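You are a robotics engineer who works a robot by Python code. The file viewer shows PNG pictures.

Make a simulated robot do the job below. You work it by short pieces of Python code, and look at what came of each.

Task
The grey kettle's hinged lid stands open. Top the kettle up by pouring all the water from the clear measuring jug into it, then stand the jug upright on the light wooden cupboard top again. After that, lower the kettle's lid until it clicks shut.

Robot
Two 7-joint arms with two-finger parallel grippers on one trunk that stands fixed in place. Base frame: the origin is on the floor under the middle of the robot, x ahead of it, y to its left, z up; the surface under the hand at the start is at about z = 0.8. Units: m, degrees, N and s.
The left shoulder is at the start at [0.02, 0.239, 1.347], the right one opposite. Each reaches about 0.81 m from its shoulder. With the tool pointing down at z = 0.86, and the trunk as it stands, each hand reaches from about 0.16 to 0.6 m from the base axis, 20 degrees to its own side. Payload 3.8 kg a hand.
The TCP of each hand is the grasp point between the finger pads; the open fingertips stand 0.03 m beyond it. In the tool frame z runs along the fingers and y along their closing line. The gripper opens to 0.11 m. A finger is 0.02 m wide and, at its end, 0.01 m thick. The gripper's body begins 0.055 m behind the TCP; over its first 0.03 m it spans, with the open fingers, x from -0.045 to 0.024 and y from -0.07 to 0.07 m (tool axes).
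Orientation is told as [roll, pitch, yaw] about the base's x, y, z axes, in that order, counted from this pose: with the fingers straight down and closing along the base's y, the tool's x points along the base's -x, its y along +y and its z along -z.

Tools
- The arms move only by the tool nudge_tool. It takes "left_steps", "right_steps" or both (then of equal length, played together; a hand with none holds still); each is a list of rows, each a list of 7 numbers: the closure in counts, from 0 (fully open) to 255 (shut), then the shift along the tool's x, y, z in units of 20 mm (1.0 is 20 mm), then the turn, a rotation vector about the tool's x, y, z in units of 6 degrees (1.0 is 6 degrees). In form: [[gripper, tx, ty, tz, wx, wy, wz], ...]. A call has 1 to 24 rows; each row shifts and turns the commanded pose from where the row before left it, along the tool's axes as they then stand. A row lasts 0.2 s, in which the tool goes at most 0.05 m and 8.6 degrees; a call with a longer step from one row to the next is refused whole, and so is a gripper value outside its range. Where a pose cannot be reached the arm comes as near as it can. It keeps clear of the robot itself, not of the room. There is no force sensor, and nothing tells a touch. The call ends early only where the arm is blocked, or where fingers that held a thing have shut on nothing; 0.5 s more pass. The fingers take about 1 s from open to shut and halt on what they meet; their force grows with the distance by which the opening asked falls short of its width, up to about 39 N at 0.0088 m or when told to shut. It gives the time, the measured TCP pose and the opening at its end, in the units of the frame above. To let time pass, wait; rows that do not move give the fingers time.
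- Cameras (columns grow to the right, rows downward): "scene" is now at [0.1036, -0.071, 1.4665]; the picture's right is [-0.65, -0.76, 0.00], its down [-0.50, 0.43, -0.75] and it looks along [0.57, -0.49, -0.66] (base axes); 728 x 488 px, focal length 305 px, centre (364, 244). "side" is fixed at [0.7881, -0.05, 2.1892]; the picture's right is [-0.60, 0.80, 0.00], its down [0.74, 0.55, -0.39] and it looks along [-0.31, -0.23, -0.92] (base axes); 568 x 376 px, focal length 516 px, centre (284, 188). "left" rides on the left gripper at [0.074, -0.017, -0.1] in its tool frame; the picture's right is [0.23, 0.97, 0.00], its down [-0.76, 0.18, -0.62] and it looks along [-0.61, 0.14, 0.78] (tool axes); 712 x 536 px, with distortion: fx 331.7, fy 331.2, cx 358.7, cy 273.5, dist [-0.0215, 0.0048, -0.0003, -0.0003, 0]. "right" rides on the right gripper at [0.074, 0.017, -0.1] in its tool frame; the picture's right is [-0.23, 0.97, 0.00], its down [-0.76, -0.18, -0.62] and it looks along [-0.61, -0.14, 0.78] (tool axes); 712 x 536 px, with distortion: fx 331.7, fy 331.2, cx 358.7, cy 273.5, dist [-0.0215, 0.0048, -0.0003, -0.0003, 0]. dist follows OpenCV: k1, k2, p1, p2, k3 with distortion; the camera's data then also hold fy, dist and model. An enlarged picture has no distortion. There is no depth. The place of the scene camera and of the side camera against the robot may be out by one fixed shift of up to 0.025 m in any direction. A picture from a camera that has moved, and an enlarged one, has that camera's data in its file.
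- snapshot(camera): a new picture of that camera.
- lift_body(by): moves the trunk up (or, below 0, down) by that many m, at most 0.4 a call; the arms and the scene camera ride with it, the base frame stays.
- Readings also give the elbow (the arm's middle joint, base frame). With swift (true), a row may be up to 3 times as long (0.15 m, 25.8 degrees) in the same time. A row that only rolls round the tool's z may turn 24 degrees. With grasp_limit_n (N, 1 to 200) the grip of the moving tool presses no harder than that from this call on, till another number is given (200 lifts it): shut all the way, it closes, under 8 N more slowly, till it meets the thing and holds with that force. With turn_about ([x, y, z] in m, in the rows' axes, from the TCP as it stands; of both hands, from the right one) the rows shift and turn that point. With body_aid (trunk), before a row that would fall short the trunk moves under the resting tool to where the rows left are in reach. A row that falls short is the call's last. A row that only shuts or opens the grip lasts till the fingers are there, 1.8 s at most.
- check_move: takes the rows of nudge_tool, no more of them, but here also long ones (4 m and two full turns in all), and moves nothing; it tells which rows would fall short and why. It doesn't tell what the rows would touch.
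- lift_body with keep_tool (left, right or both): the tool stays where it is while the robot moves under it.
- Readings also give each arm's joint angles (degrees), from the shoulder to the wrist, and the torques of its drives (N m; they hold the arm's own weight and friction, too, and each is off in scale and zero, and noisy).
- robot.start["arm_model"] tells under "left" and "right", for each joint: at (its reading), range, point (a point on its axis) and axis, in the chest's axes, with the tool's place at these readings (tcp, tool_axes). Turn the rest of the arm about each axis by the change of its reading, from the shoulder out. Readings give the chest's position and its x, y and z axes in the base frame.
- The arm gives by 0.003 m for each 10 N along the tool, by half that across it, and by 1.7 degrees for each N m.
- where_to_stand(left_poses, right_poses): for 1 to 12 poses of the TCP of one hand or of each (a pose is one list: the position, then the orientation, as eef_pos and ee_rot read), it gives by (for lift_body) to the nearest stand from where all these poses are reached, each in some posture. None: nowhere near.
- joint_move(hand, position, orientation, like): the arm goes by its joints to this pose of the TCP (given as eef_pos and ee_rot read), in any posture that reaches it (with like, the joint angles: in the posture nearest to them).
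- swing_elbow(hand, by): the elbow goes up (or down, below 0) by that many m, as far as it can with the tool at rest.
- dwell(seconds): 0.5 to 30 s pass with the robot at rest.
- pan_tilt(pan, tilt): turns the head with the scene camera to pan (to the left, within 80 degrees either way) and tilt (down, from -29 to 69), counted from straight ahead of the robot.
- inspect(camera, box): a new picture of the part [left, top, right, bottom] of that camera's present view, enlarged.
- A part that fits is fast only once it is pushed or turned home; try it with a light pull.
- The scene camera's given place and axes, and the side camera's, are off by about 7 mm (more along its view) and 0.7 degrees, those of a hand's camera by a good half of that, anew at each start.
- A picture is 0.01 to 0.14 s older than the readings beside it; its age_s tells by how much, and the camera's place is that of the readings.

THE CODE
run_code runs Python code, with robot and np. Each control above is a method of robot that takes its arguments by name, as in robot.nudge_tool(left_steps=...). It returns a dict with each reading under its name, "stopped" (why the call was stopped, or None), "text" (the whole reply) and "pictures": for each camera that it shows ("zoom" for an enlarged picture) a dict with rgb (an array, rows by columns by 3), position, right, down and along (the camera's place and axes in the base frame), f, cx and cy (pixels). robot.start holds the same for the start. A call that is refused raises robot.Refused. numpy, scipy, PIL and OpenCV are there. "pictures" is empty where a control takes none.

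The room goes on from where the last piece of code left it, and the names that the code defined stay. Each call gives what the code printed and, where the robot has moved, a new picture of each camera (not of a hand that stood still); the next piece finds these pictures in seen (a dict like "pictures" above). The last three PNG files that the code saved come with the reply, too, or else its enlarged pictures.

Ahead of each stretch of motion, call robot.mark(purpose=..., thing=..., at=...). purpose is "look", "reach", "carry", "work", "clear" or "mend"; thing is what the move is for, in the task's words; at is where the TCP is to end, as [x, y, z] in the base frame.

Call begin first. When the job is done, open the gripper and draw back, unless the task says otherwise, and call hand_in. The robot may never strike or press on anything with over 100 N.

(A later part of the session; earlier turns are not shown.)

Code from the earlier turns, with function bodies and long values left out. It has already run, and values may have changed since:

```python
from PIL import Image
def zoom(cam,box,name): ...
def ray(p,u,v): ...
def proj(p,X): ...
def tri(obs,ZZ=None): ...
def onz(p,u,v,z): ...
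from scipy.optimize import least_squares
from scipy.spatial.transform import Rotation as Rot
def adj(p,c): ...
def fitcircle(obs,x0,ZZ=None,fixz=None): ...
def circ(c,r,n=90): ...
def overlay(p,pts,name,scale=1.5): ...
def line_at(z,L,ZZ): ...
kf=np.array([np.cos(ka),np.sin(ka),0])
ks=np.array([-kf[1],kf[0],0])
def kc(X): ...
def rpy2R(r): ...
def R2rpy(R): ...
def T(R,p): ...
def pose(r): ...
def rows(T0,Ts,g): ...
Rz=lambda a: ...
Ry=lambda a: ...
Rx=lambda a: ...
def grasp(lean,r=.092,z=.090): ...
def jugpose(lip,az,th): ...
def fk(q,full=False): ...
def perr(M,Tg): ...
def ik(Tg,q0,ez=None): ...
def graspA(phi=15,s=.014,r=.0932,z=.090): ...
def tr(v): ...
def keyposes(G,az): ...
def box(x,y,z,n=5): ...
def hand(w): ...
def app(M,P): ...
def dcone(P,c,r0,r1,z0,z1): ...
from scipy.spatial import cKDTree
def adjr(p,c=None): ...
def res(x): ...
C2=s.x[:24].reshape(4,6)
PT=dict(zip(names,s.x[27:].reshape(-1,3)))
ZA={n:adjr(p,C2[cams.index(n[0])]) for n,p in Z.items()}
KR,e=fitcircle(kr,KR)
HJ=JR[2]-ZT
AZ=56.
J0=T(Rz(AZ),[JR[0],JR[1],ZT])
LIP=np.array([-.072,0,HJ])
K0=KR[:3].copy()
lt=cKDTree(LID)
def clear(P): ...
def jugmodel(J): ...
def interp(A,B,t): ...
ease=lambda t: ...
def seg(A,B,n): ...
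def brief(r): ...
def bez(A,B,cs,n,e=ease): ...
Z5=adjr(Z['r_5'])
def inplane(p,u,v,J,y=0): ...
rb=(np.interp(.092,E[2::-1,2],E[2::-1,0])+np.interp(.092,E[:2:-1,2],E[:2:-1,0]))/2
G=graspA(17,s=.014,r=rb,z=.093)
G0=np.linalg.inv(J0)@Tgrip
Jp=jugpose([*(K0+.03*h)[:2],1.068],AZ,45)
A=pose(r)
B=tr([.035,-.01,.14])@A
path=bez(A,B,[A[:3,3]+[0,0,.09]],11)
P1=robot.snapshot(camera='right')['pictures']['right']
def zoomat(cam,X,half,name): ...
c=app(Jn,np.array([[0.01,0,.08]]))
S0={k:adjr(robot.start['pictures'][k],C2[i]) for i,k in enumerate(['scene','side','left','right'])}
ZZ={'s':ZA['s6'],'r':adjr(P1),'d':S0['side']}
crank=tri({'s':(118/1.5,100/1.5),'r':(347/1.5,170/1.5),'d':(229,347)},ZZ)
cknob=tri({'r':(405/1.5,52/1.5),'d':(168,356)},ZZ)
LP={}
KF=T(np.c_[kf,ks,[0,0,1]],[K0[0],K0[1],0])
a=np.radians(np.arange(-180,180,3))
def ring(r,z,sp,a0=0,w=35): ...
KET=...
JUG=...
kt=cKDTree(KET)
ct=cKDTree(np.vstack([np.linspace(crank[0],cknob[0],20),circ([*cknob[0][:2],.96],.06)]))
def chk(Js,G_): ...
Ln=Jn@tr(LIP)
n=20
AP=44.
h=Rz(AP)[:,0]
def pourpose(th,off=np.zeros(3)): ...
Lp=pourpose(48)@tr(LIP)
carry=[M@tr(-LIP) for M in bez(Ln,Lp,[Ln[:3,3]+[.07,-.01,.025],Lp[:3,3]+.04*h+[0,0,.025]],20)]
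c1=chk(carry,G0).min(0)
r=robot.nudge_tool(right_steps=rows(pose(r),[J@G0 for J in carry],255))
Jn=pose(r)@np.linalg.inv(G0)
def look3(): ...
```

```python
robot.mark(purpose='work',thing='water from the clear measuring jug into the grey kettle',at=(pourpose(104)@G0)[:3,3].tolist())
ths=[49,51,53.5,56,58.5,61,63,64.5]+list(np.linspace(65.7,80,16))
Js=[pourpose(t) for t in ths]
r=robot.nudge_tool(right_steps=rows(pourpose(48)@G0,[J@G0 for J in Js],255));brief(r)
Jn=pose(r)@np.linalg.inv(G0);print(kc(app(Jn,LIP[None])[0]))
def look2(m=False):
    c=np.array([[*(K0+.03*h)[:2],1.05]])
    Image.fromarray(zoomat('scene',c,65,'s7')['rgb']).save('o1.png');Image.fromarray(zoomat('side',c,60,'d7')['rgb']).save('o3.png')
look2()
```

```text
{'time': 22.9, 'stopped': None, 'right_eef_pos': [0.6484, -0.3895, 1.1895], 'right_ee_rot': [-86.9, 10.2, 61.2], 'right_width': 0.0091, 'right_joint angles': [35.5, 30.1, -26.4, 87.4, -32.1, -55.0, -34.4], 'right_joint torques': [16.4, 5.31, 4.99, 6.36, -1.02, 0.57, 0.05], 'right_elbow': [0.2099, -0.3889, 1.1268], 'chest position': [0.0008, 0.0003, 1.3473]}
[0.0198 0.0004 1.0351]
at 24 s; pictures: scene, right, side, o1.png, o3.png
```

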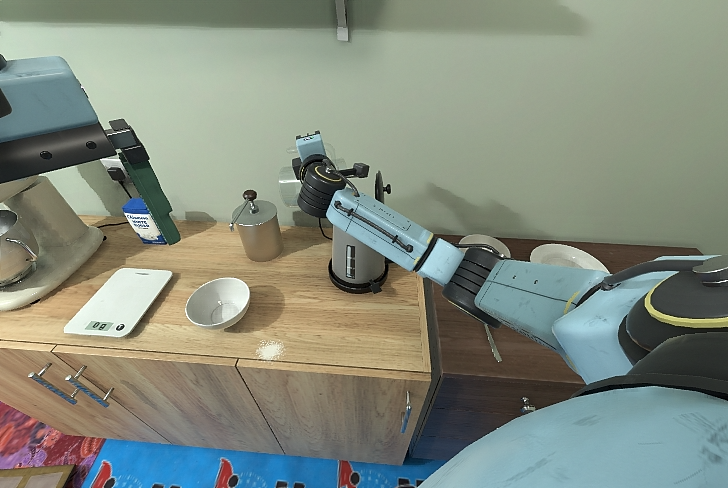

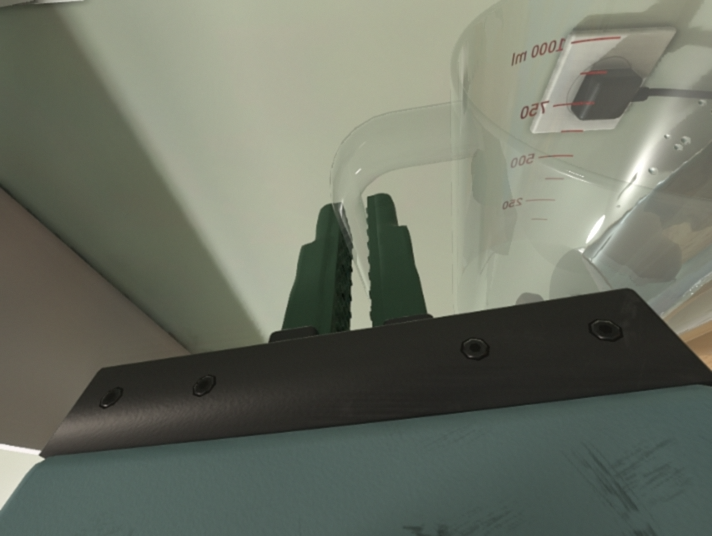

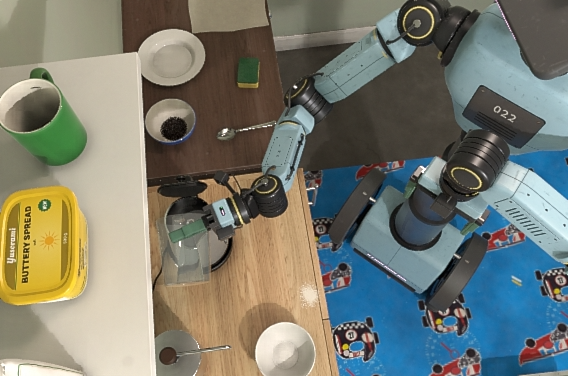

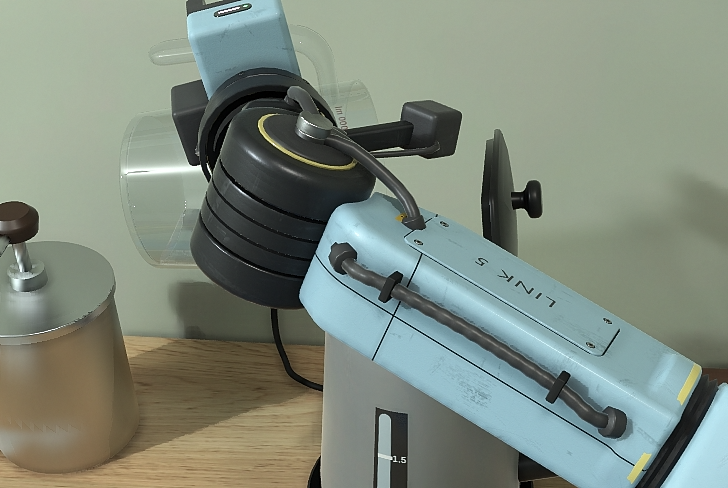

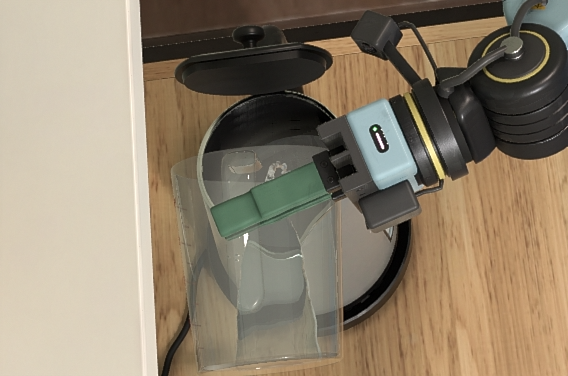

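```python
ths=list(np.linspace(81,90,9))+[92,94,96,98,100,102,103]+[103]*7
r=robot.nudge_tool(right_steps=rows(pourpose(80)@G0,[pourpose(t)@G0 for t in ths],255));brief(r)
Jn=pose(r)@np.linalg.inv(G0);print(kc(app(Jn,LIP[None])[0]))
look2()
```

```text
{'time': 31.6, 'stopped': None, 'right_eef_pos': [0.6013, -0.4344, 1.2075], 'right_ee_rot': [-93.7, -11.6, 61.5], 'right_width': 0.0092, 'right_joint angles': [23.8, 32.5, -13.7, 97.2, -36.2, -48.1, -14.7], 'right_joint torques': [13.13, 7.12, 4.32, 6.27, -0.72, 0.63, 0.08], 'right_elbow': [0.1568, -0.405, 1.1077], 'chest position': [0.0009, 0.0004, 1.3473]}
[0.0205 0.0005 1.0364]
at 32 s; pictures: scene, right, side, o1.png, o3.png
```

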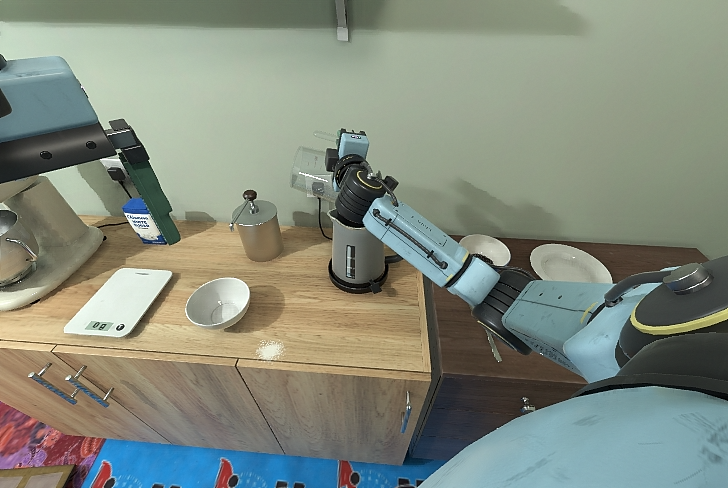

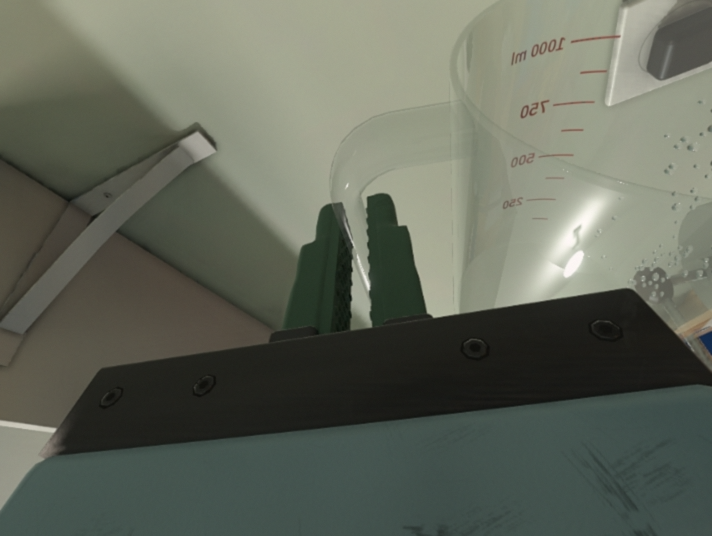

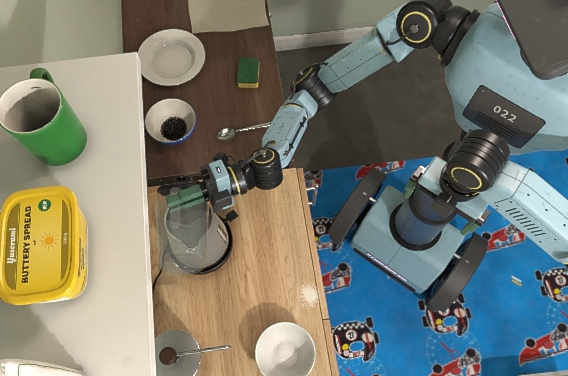

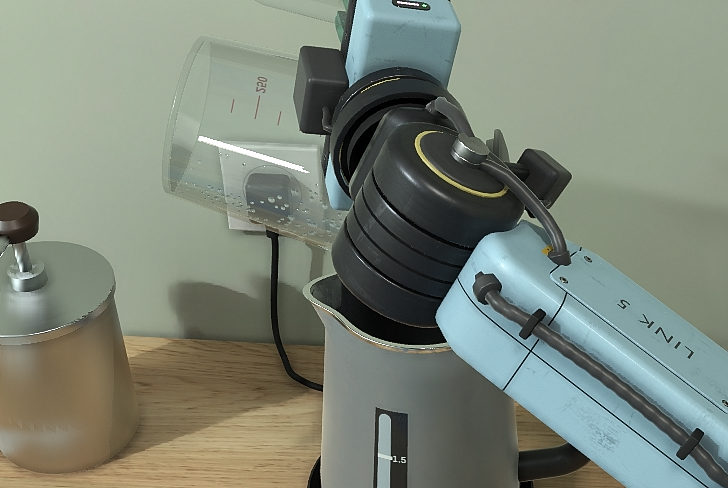

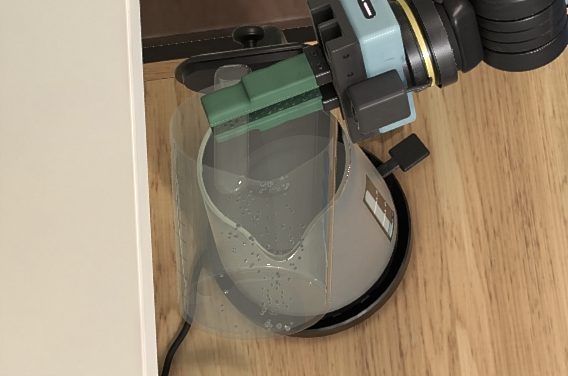

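```python
Pn=adjr(robot.snapshot(camera='right')['pictures']['right'])
from scipy.optimize import brentq
def oncone(p,u,v):
    o,d=ray(p,u,v);Ji=np.linalg.inv(J0);o=app(Ji,o[None])[0];d=Ji[:3,:3]@d
    f=lambda t:np.linalg.norm((o+t*d)[:2])-(.0495+(o+t*d)[2]/HJ*.0098)
    t0=-(o[:2]@d[:2])/(d[:2]@d[:2]);return o+brentq(f,t0,.5)*d
M3=np.array([oncone(Z5,*uv) for uv in[(560,16),(629,8),(580,60),(615,57),(545,107),(603,102),(561,145),(592,144),(531,186),(582,183)]])
uv=np.array([(553,105),(593,102),(561,130),(583,130),(539,157),(574,155),(545,178),(564,178),(527,200),(556,199)])
pv=np.array([rb,0,.093])
def dJ(x): return tr(pv+x[3:])@T(Rot.from_rotvec(x[:3]).as_matrix(),[0,0,0])@tr(-pv)
s=least_squares(lambda x:np.r_[(proj(Pn,app(Jn@dJ(x),M3))-uv).ravel(),x[:3]/np.radians([.7,3,2]),x[3:]/.001],np.zeros(6));print(np.degrees(s.x[:3]),s.x[3:]*1000,s.cost)
G1=np.linalg.inv(dJ(s.x))@G0
# way back: one smooth spline for the lip, tilt and heading
from scipy.interpolate import PchipInterpolator as PC
Jh=tr([0,0,.02])@J0@G1@np.linalg.inv(G0)
lip=lambda J:app(J,LIP[None])[0]
keys=np.array([[*lip(pourpose(103)),AP,103],[*(lip(pourpose(80))+[0,0,.008]),AP,80],[*(lip(pourpose(54))+[-.01,.015,.018]),AP+1,54],[.535,-.365,1.08,51,25],[.455,-.32,1.04,55,5],[*lip(Jh),AZ,0]])
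sp=PC([0,.18,.38,.6,.82,1],keys);n=24;back=[]
Dend=np.linalg.inv(jugpose(keys[-1,:3],AZ,0))@Jh
for i in range(n):
    u=(i+1)/n;t=.5*u+.5*ease(u);k=sp(t);back.append(jugpose(k[:3],k[3],k[4])@interp(np.eye(4),Dend,t))
print(chk(back,G0).min(0));rwb=rows(pose(r),[J@G0 for J in back],255);A_=np.array(rwb);print(np.linalg.norm(A_[:,1:4],axis=1).round(2),np.linalg.norm(A_[:,4:],axis=1).round(2))
print(robot.check_move(right_steps=rwb)['text'])
Image.fromarray(zoomat('scene',app(Jn,np.array([[-.03,0,.06]])),32,'s8')['rgb']).save('o1.png')
```

```text
[-0.6775 -0.7464  1.7492] [-0.2715 -0.532   1.0856] 4.8333918495506
[0.0347 0.0411 0.1011 0.12   0.0229]
[0.39 0.51 0.59 0.66 0.72 0.76 0.8  0.84 0.88 1.04 1.49 1.87 1.94 1.67 1.67 1.8  1.69 1.39 1.06 1.04 1.   0.9  0.77 0.63] [0.44 0.58 0.67 0.76 0.84 0.92 0.99 1.05 1.1  1.14 1.23 1.28 1.21 1.05 0.97 0.9  0.75 0.53 0.32 0.26 0.2  0.13 0.07 0.02]
every row is in reach
at 32 s; pictures: scene, side, o1.png
```

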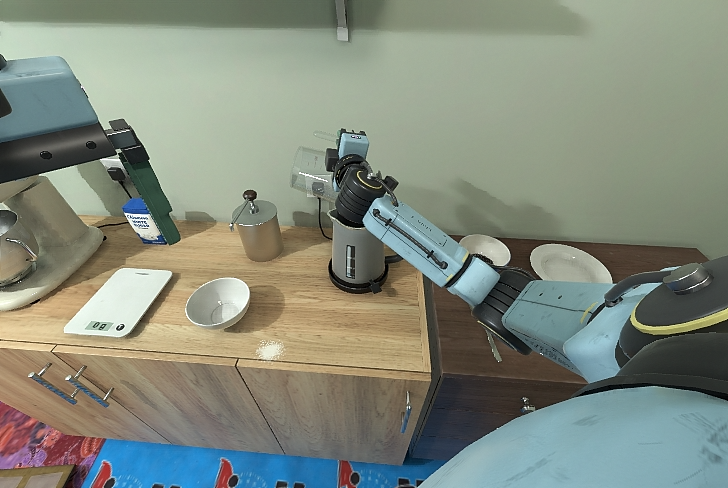

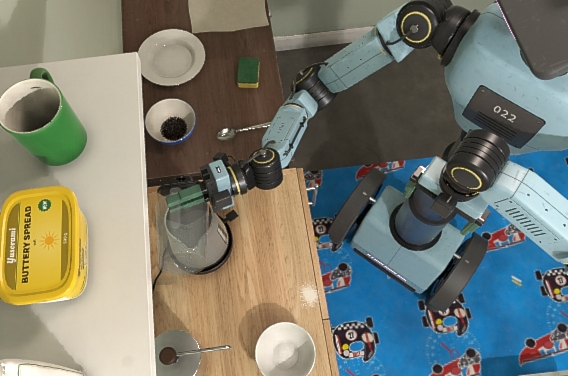

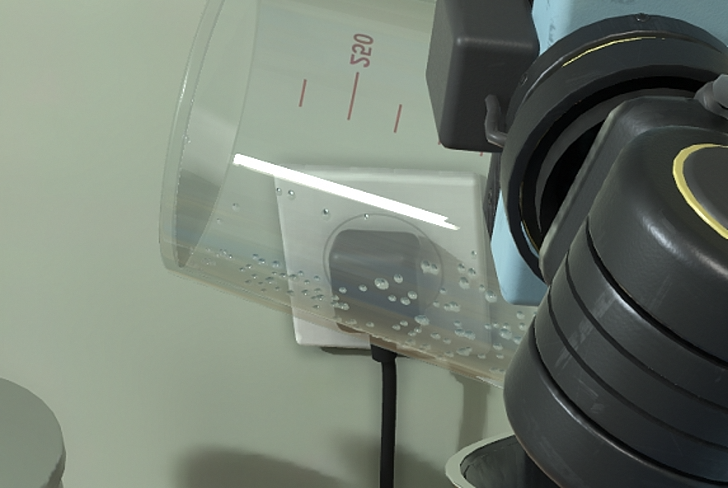

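```python
robot.mark(purpose='carry',thing='clear measuring jug',at=(J0@G1)[:3,3].tolist())
r=robot.nudge_tool(right_steps=rwb);brief(r)
Jn=pose(r)@np.linalg.inv(G1);print(perr(Jn,J0))
c=app(Jn,np.array([[0.01,0,.07]]));m=jugmodel(Jn);m[1]=app(Jn,circ([0,0,0.003],.0495))
overlay(zoomat('scene',c,50,'s6'),m,'o2');overlay(zoomat('left',c,80,'l6'),m,'o3')
```

```text
{'time': 36.8, 'stopped': None, 'right_eef_pos': [0.5087, -0.1618, 0.9176], 'right_ee_rot': [3.1, 71.9, 147.0], 'right_width': 0.0092, 'right_joint angles': [30.0, 11.8, -68.3, 71.5, -38.9, -87.1, -76.7], 'right_joint torques': [12.48, -1.14, 3.24, 5.43, -1.01, -0.34, -0.12], 'right_elbow': [0.1911, -0.2761, 1.0769], 'chest position': [0.0009, 0.0006, 1.3477]}
[-0.4207  2.0294 20.5713  1.9416  0.009   0.0624]
at 37 s; pictures: scene, right, side, o2.png, o3.png
```

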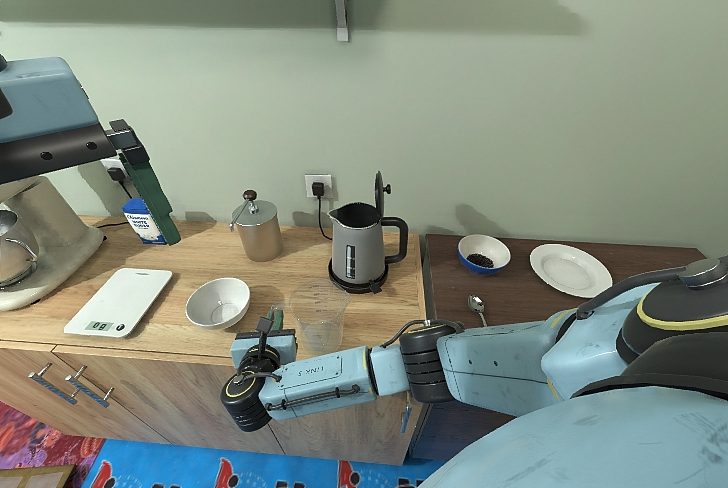

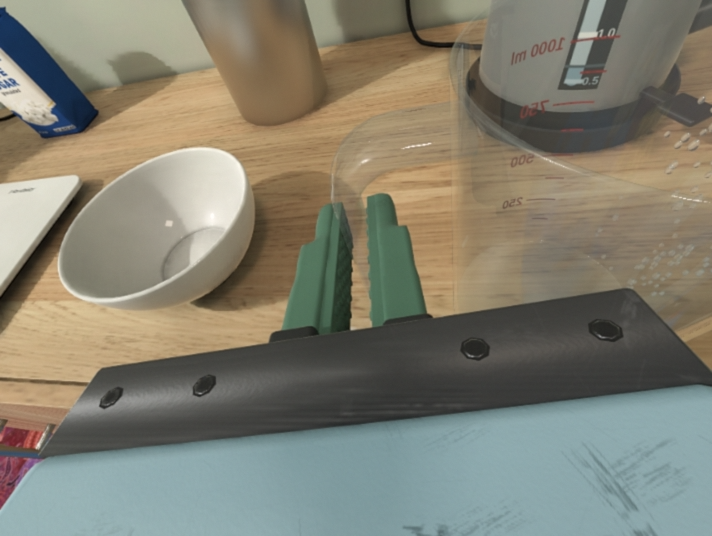

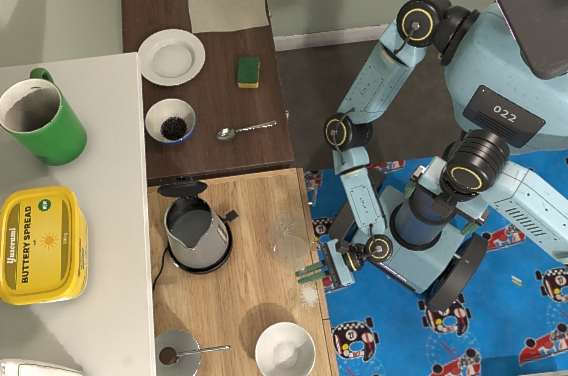

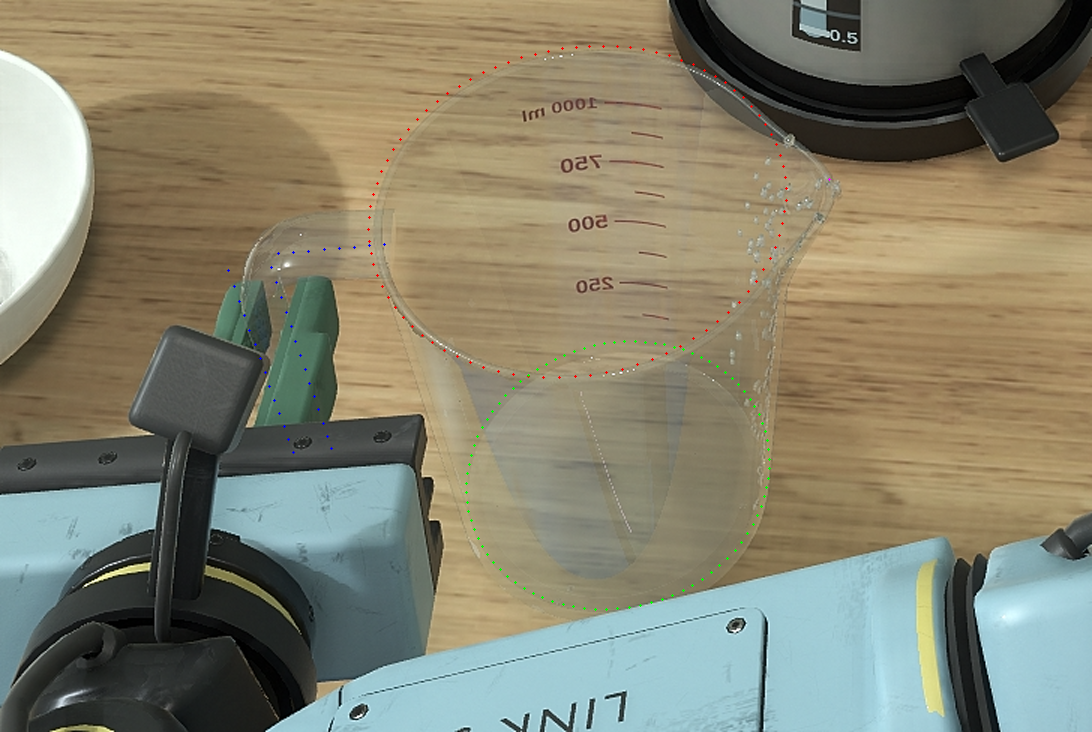

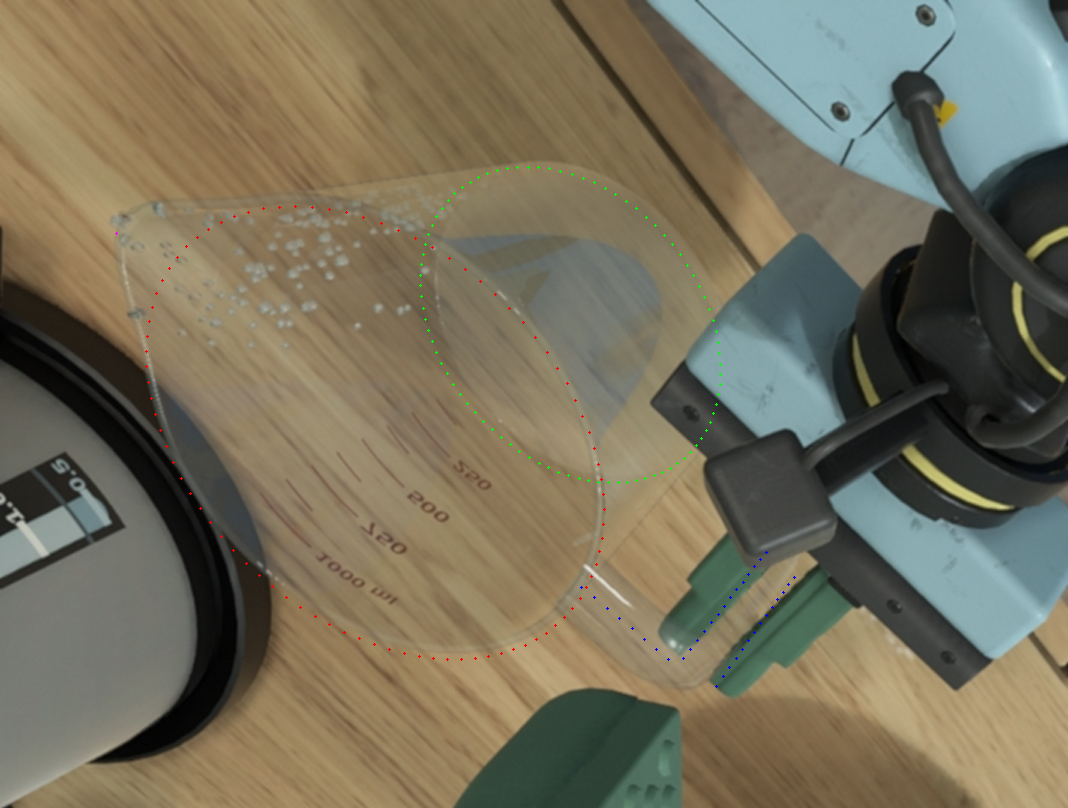

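```python
A=pose(r);B=tr([0,-.001,-.0212])@A
r=robot.nudge_tool(right_steps=rows(A,seg(A,B,5),255));brief(r)
robot.mark(purpose='clear',thing='clear measuring jug',at=(B@tr([0,0,-.05]))[:3,3].tolist())
r=robot.nudge_tool(right_steps=[[190,0,0,0,0,0,0]]);brief(r)
c=app(J0,np.array([[0.01,0,.07]]));m=jugmodel(J0);m[1]=app(J0,circ([0,0,0.003],.0495))
overlay(zoomat('scene',c,50,'s6'),m,'o2')
overlay(zoomat('scene',np.array([[*K0[:2],1.04]]),42,'s9'),[circ(K0,KR[3]),np.array(list(LP.values()))],'o3')
```

```text
{'time': 38.3, 'stopped': None, 'right_eef_pos': [0.5093, -0.1623, 0.8967], 'right_ee_rot': [5.7, 72.3, 149.7], 'right_width': 0.0092, 'right_joint angles': [29.8, 9.9, -69.0, 65.4, -40.0, -84.7, -73.9], 'right_joint torques': [10.06, -1.01, 2.67, 3.94, -0.18, -0.21, 0.39], 'right_elbow': [0.1909, -0.2659, 1.0737], 'chest position': [0.0005, 0.0007, 1.3477]}
{'time': 38.8, 'stopped': None, 'right_eef_pos': [0.5103, -0.1645, 0.8943], 'right_ee_rot': [4.4, 72.0, 148.2], 'right_width': 0.0281, 'right_joint angles': [29.7, 10.1, -68.9, 65.5, -39.8, -84.3, -73.5], 'right_joint torques': [10.77, -1.36, 3.45, 5.17, -0.7, -0.19, 0.04], 'right_elbow': [0.1902, -0.2686, 1.0727], 'chest position': [0.0008, 0.0003, 1.3476]}
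at 39 s; pictures: scene, right, side, o2.png, o3.png
```

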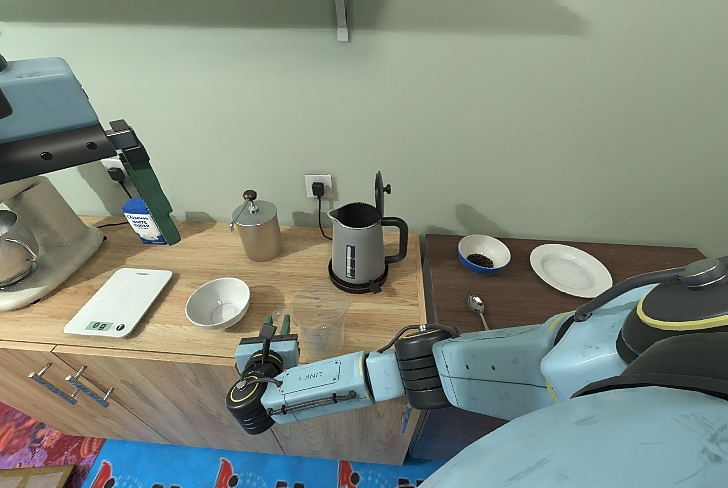

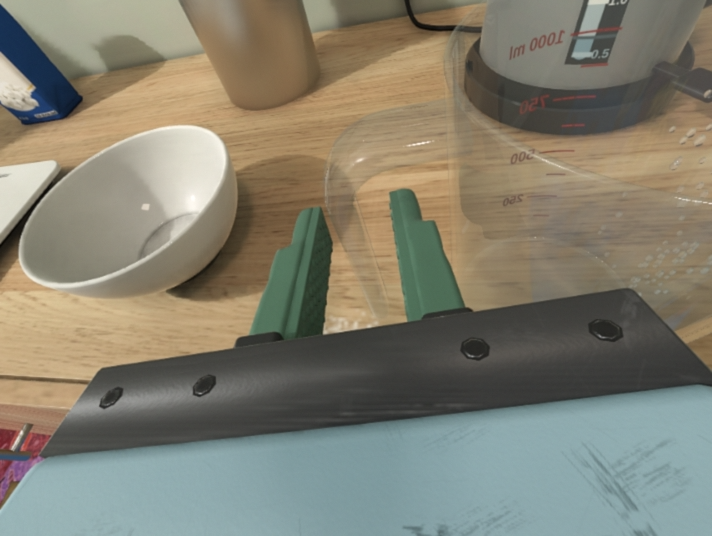

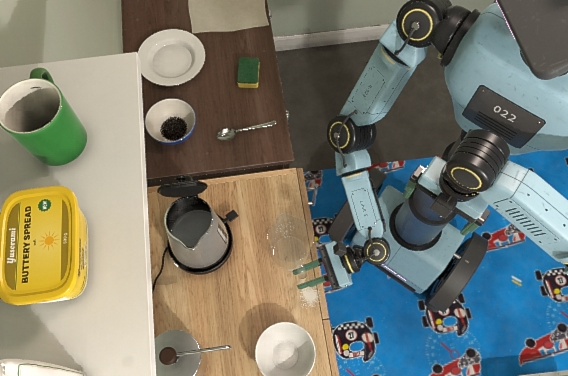

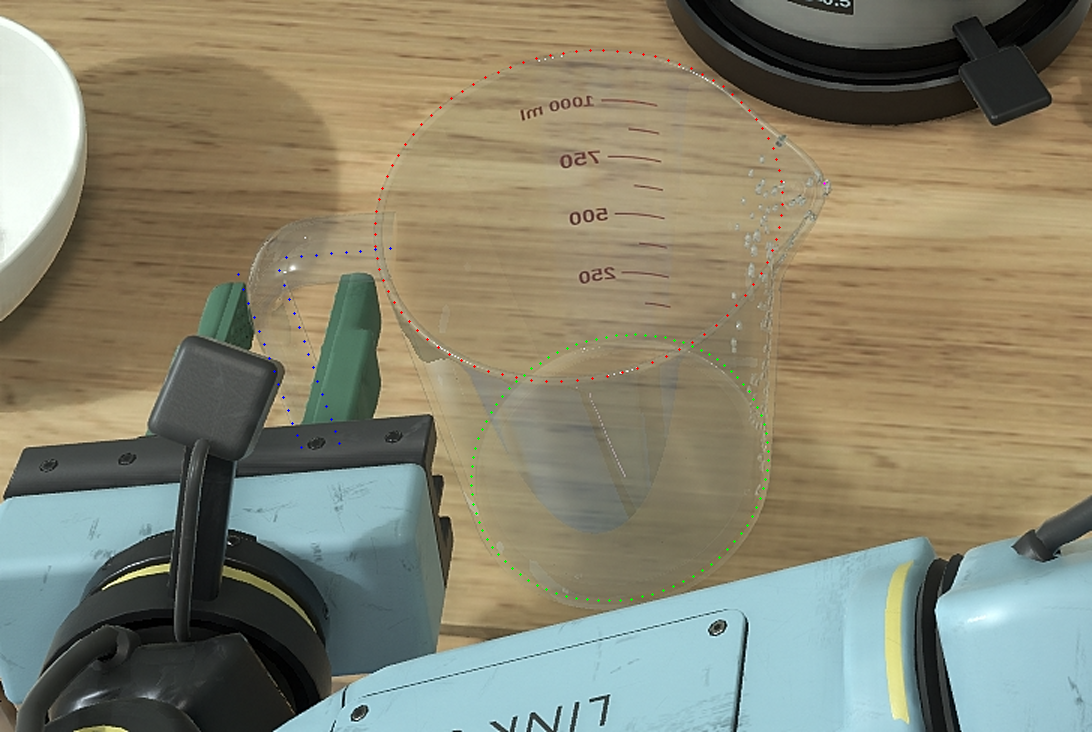

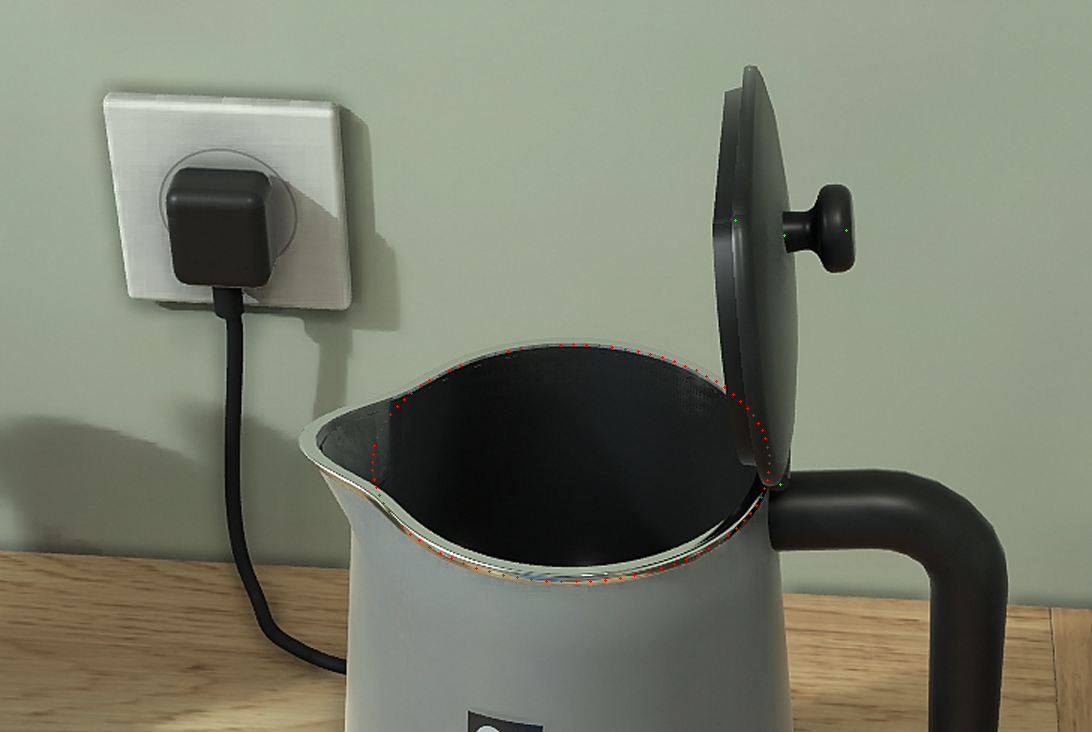

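```python
PH=13.
zt=-ks*np.cos(np.radians(PH))-np.array([0,0,np.sin(np.radians(PH))]);yt=-kf;RL=np.c_[np.cross(yt,zt),yt,zt]
HG=np.array([-.0623,1.0118]);KN=np.array([-.0765,1.0896])-HG
def pusher(f,z,s=0.): return T(RL,app(KF,np.array([[f,s,z]]))[0]-.015*zt)
def lidpose(d,gap=0.):
    c,s_=np.cos(np.radians(d)),np.sin(np.radians(d));R=np.array([[c,s_],[-s_,c]])
    n=R@np.array([-np.sin(np.radians(80)),np.cos(np.radians(80))])
    p=HG+R@KN+n*(.007*np.abs(n).sum()+.003+gap);return pusher(*p)
A=pose(r);Tl=lidpose(0,.012);w=lambda f,s,z:app(KF,np.array([[f,s,z]]))[0]
print(kc(A[:3,3]),kc(Tl[:3,3]))
keys=np.array([A[:3,3],(A@tr([0,0,-.022]))[:3,3],(A@tr([0.002,0,-.05]))[:3,3],(A@tr([0,0,-.072]))[:3,3]+[0,0,.05],w(.12,.345,1.055),w(.01,.25,1.10),w(-.09,.125,1.105),(Tl@tr([0,0,-.04]))[:3,3],Tl[:3,3]])
from scipy.interpolate import CubicSpline
sp=CubicSpline([0,2.4,4.2,7,10.5,14.5,18.5,21.3,24],keys,bc_type='clamped')
path=[];gs=[]
for i in range(1,25):
    M=interp(A,Tl,ease((i-9)/12));M[:3,3]=sp(i);path.append(M);gs.append(190 if i<8 else 255)
HB=cKDTree(app(J0,np.vstack([box((.087,.099),(-.011,.011),(.025,.13),12),box((.057,.095),(-.011,.011),(.124,.138),8)])))
for M,g in zip(path,gs):
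    P=app(M,hand(.028));print(kc(M[:3,3]),clear(P),round(HB.query(P)[0].min(),3))
print('end closed',clear(app(Tl,hand(0))))
rwl=rows(A,path,gs);print(np.linalg.norm(np.array(rwl)[:,1:4],axis=1).max())
print(robot.check_move(right_steps=rows(A,path[1::2]+[lidpose(d) for d in(0,20,40,60,80,84)],255))['text'])
for d in(0,20,40,60,70,80,83):print(d,kc((lidpose(d)@tr([0,0,.015]))[:3,3]),kt.query(app(lidpose(d),hand(0)))[0].min())
```

```text
[0.158  0.269  0.8943] [-0.0993  0.0146  1.097 ]
[0.1574 0.2733 0.8959] [0.007 0.193 0.276] 0.008
[0.1559 0.2842 0.8995] [0.01  0.201 0.28 ] 0.008
[0.1538 0.2987 0.9034] [0.013 0.213 0.288] 0.008
[0.1518 0.313  0.9096] [0.017 0.225 0.295] 0.016
[0.1506 0.3235 0.9226] [0.021 0.235 0.298] 0.025
[0.1498 0.3306 0.9423] [0.024 0.241 0.298] 0.033
[0.1484 0.3368 0.9665] [0.031 0.247 0.298] 0.046
[0.1454 0.3437 0.993 ] [0.046 0.252 0.299] 0.064
[0.1392 0.3487 1.0197] [0.067 0.255 0.3  ] 0.086
[0.128  0.3483 1.0442] [0.087 0.253 0.294] 0.105
[0.1102 0.3392 1.0645] [0.103 0.243 0.277] 0.12
[0.086  0.3208 1.0797] [0.117 0.224 0.25 ] 0.129
[0.0573 0.2955 1.0905] [0.128 0.198 0.216] 0.14
[0.026  0.2658 1.0976] [0.13  0.171 0.178] 0.155
[-0.0059  0.234   1.1017] [0.128 0.146 0.142] 0.155
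[-0.0362  0.2018  1.1036] [0.129 0.122 0.11 ] 0.165
[-0.0626  0.1701  1.1043] [0.13  0.102 0.079] 0.182
[-0.0829  0.1396  1.1046] [0.133 0.09  0.05 ] 0.199
[-0.0948  0.111   1.1056] [0.141 0.083 0.021] 0.212
[-0.0992  0.0848  1.1068] [0.149 0.08  0.003] 0.22
[-0.0994  0.0605  1.1066] [0.154 0.079 0.002] 0.225
[-0.0991  0.0383  1.1035] [0.156 0.066 0.002] 0.23
[-0.0991  0.0214  1.0992] [0.158 0.057 0.002] 0.234
[-0.0993  0.0146  1.097 ] [0.159 0.054 0.003] 0.235
end closed [0.159 0.054 0.008]
2.2591458736374173
every row is in reach
0 [-0.0874 -0.      1.0915] 0.05738628261257824
20 [-0.0599 -0.      1.096 ] 0.0610768902669334
40 [-0.0314  0.      1.0904] 0.05564796635096979
60 [-0.0061 -0.      1.0742] 0.041042258522819695
70 [ 0.004  -0.      1.0627] 0.03127365739994737
80 [ 0.0119 -0.      1.0493] 0.022550695395131954
83 [0.0137 0.     1.0457] 0.02088794534652017
at 39 s; pictures: scene, side
```

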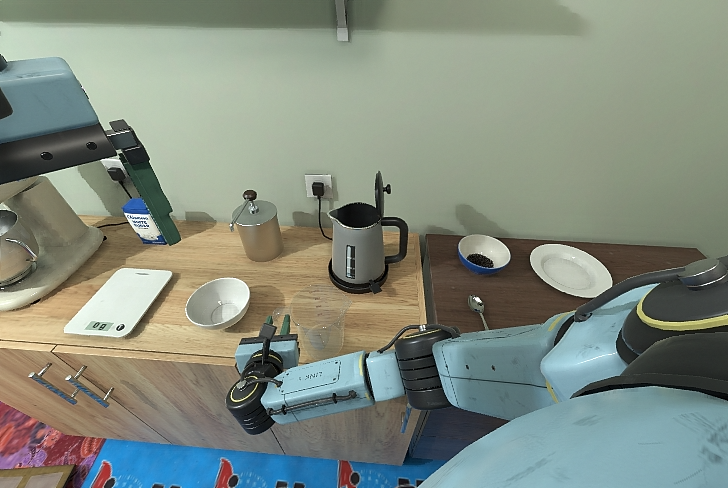

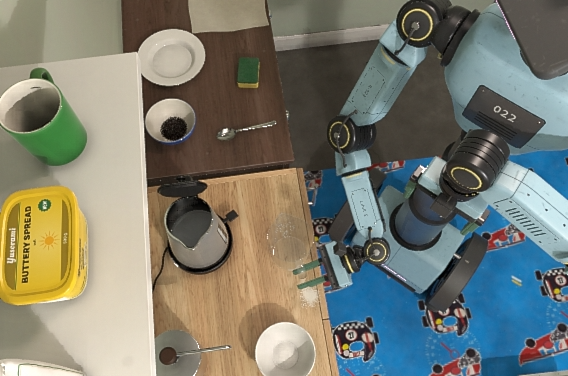

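```python
robot.mark(purpose='reach',thing="kettle's lid",at=Tl[:3,3].tolist())
r=robot.nudge_tool(right_steps=rwl);brief(r);print(perr(pose(r),Tl))
def looklid():
    c=np.array([w(-.03,.01,1.05)])
    Image.fromarray(zoomat('scene',c,48,'s9')['rgb']).save('o1.png');Image.fromarray(zoomat('side',c,45,'d9')['rgb']).save('o2.png')
    p=robot.inspect(camera='right',box=[130,90,530,390])['pictures']['zoom'];ZA['r9']=adjr(p)
    q=dict(ZA['r9']);q['rgb']=(255*(p['rgb']/255.)**.7).astype('uint8');overlay(q,[circ(K0,KR[3]),np.array(list(LP.values()))],'o3',1.3)
looklid()
```

```text
{'time': 44.0, 'stopped': None, 'right_eef_pos': [0.5101, -0.5247, 1.097], 'right_ee_rot': [-1.1, 77.1, 134.8], 'right_width': 0.0003, 'right_joint angles': [10.6, 48.2, -17.1, 100.5, -24.2, -65.4, -101.1], 'right_joint torques': [8.97, 10.38, 5.29, 4.96, -0.79, 0.19, -0.04], 'right_elbow': [0.0901, -0.4723, 1.1349], 'chest position': [0.0007, 0.0005, 1.3473]}
[-1.2973  1.6189  0.0129  0.5458 -1.2815  1.9479]
at 44 s; pictures: scene, right, side, o1.png, o2.png, o3.png
```

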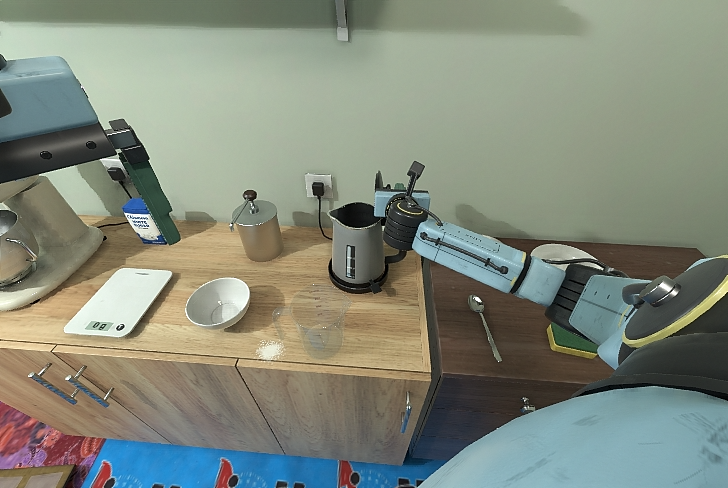

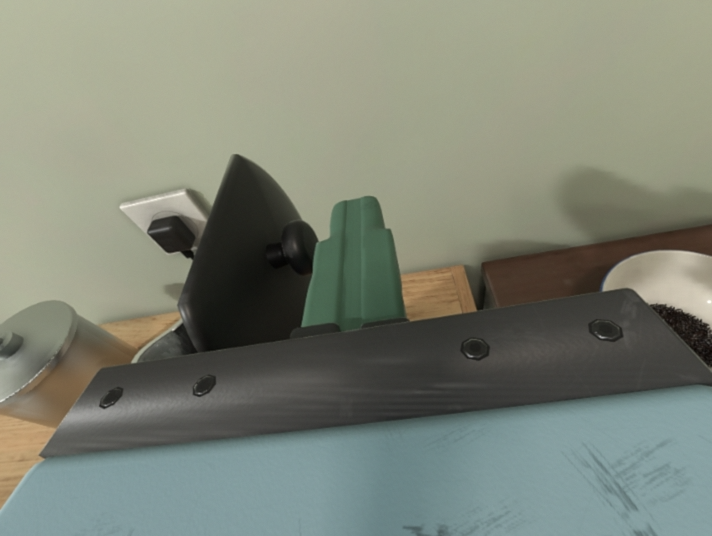

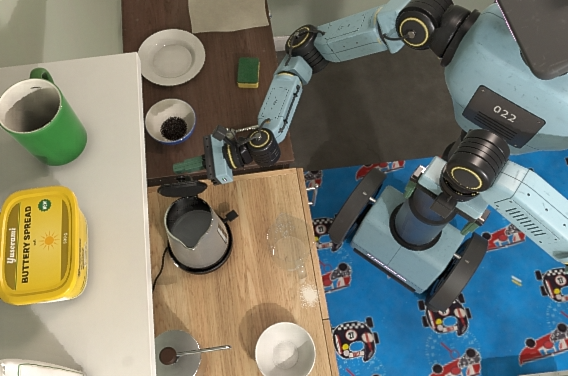

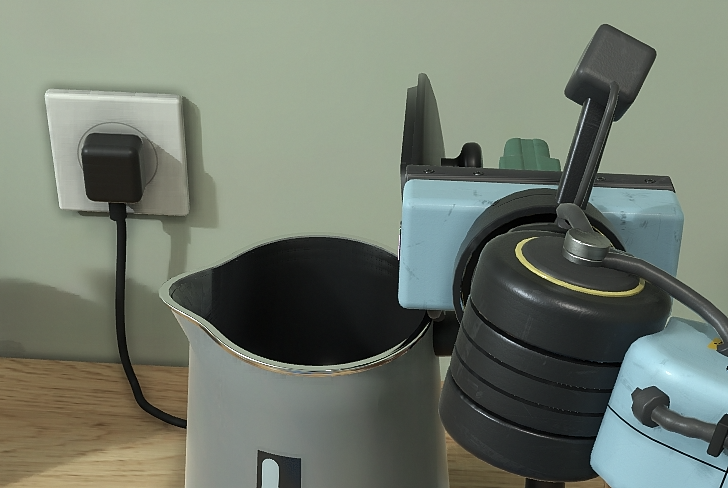

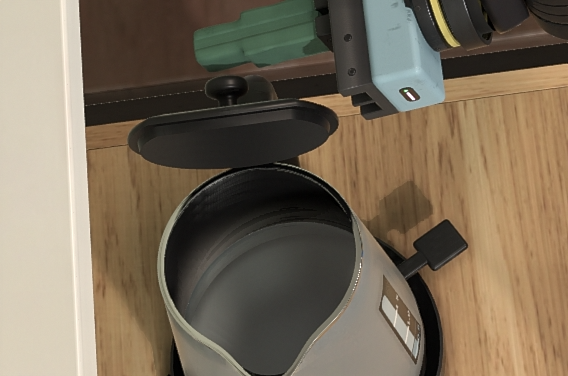

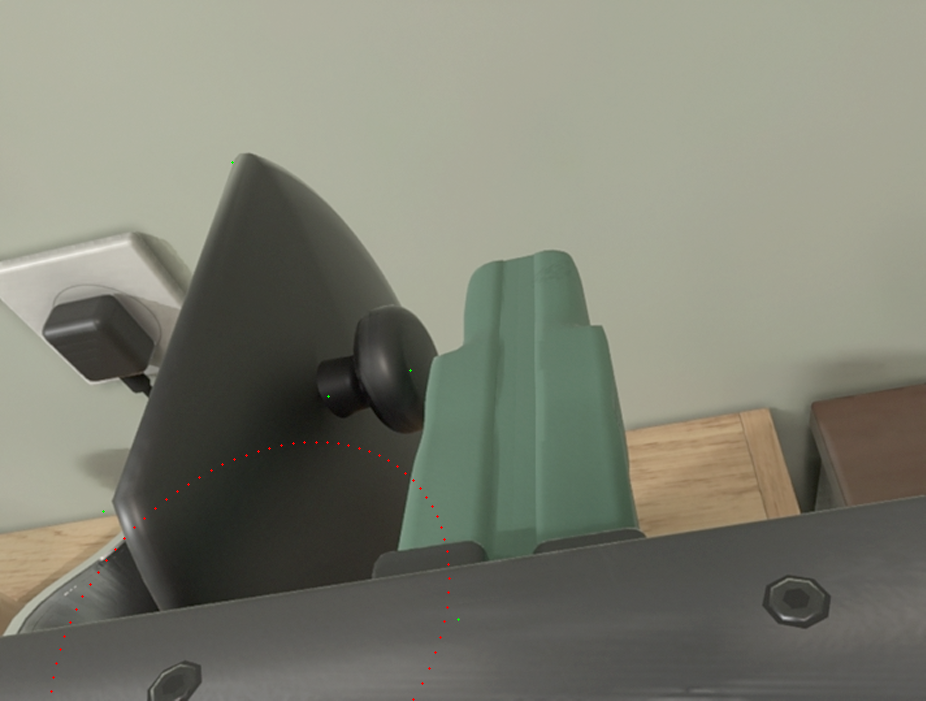

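```python
robot.mark(purpose='work',thing="kettle's lid",at=lidpose(81)[:3,3].tolist())
path=[lidpose(0,.008),lidpose(0,.002)]+[lidpose(d) for d in(3,8,14,21,28,35,42,49,56,62,67,71,74,76)]
r=robot.nudge_tool(right_steps=rows(pose(r),path,255));brief(r);Tcmd=path[-1];print(perr(pose(r),Tcmd))
looklid()
```

```text
{'time': 47.5, 'stopped': None, 'right_eef_pos': [0.5887, -0.4501, 1.0578], 'right_ee_rot': [-0.9, 77.0, 134.4], 'right_width': 0.0003, 'right_joint angles': [26.0, 31.9, -27.7, 82.0, -35.2, -64.9, -99.9], 'right_joint torques': [13.06, 6.44, 4.29, 5.37, -0.88, 0.19, 0.03], 'right_elbow': [0.1665, -0.4007, 1.1083], 'chest position': [0.0008, 0.0006, 1.3473]}
[ 1.4072 -1.0129 -0.4197  0.7489 -0.7502 -1.168 ]
at 48 s; pictures: scene, right, side, o1.png, o2.png, o3.png
```

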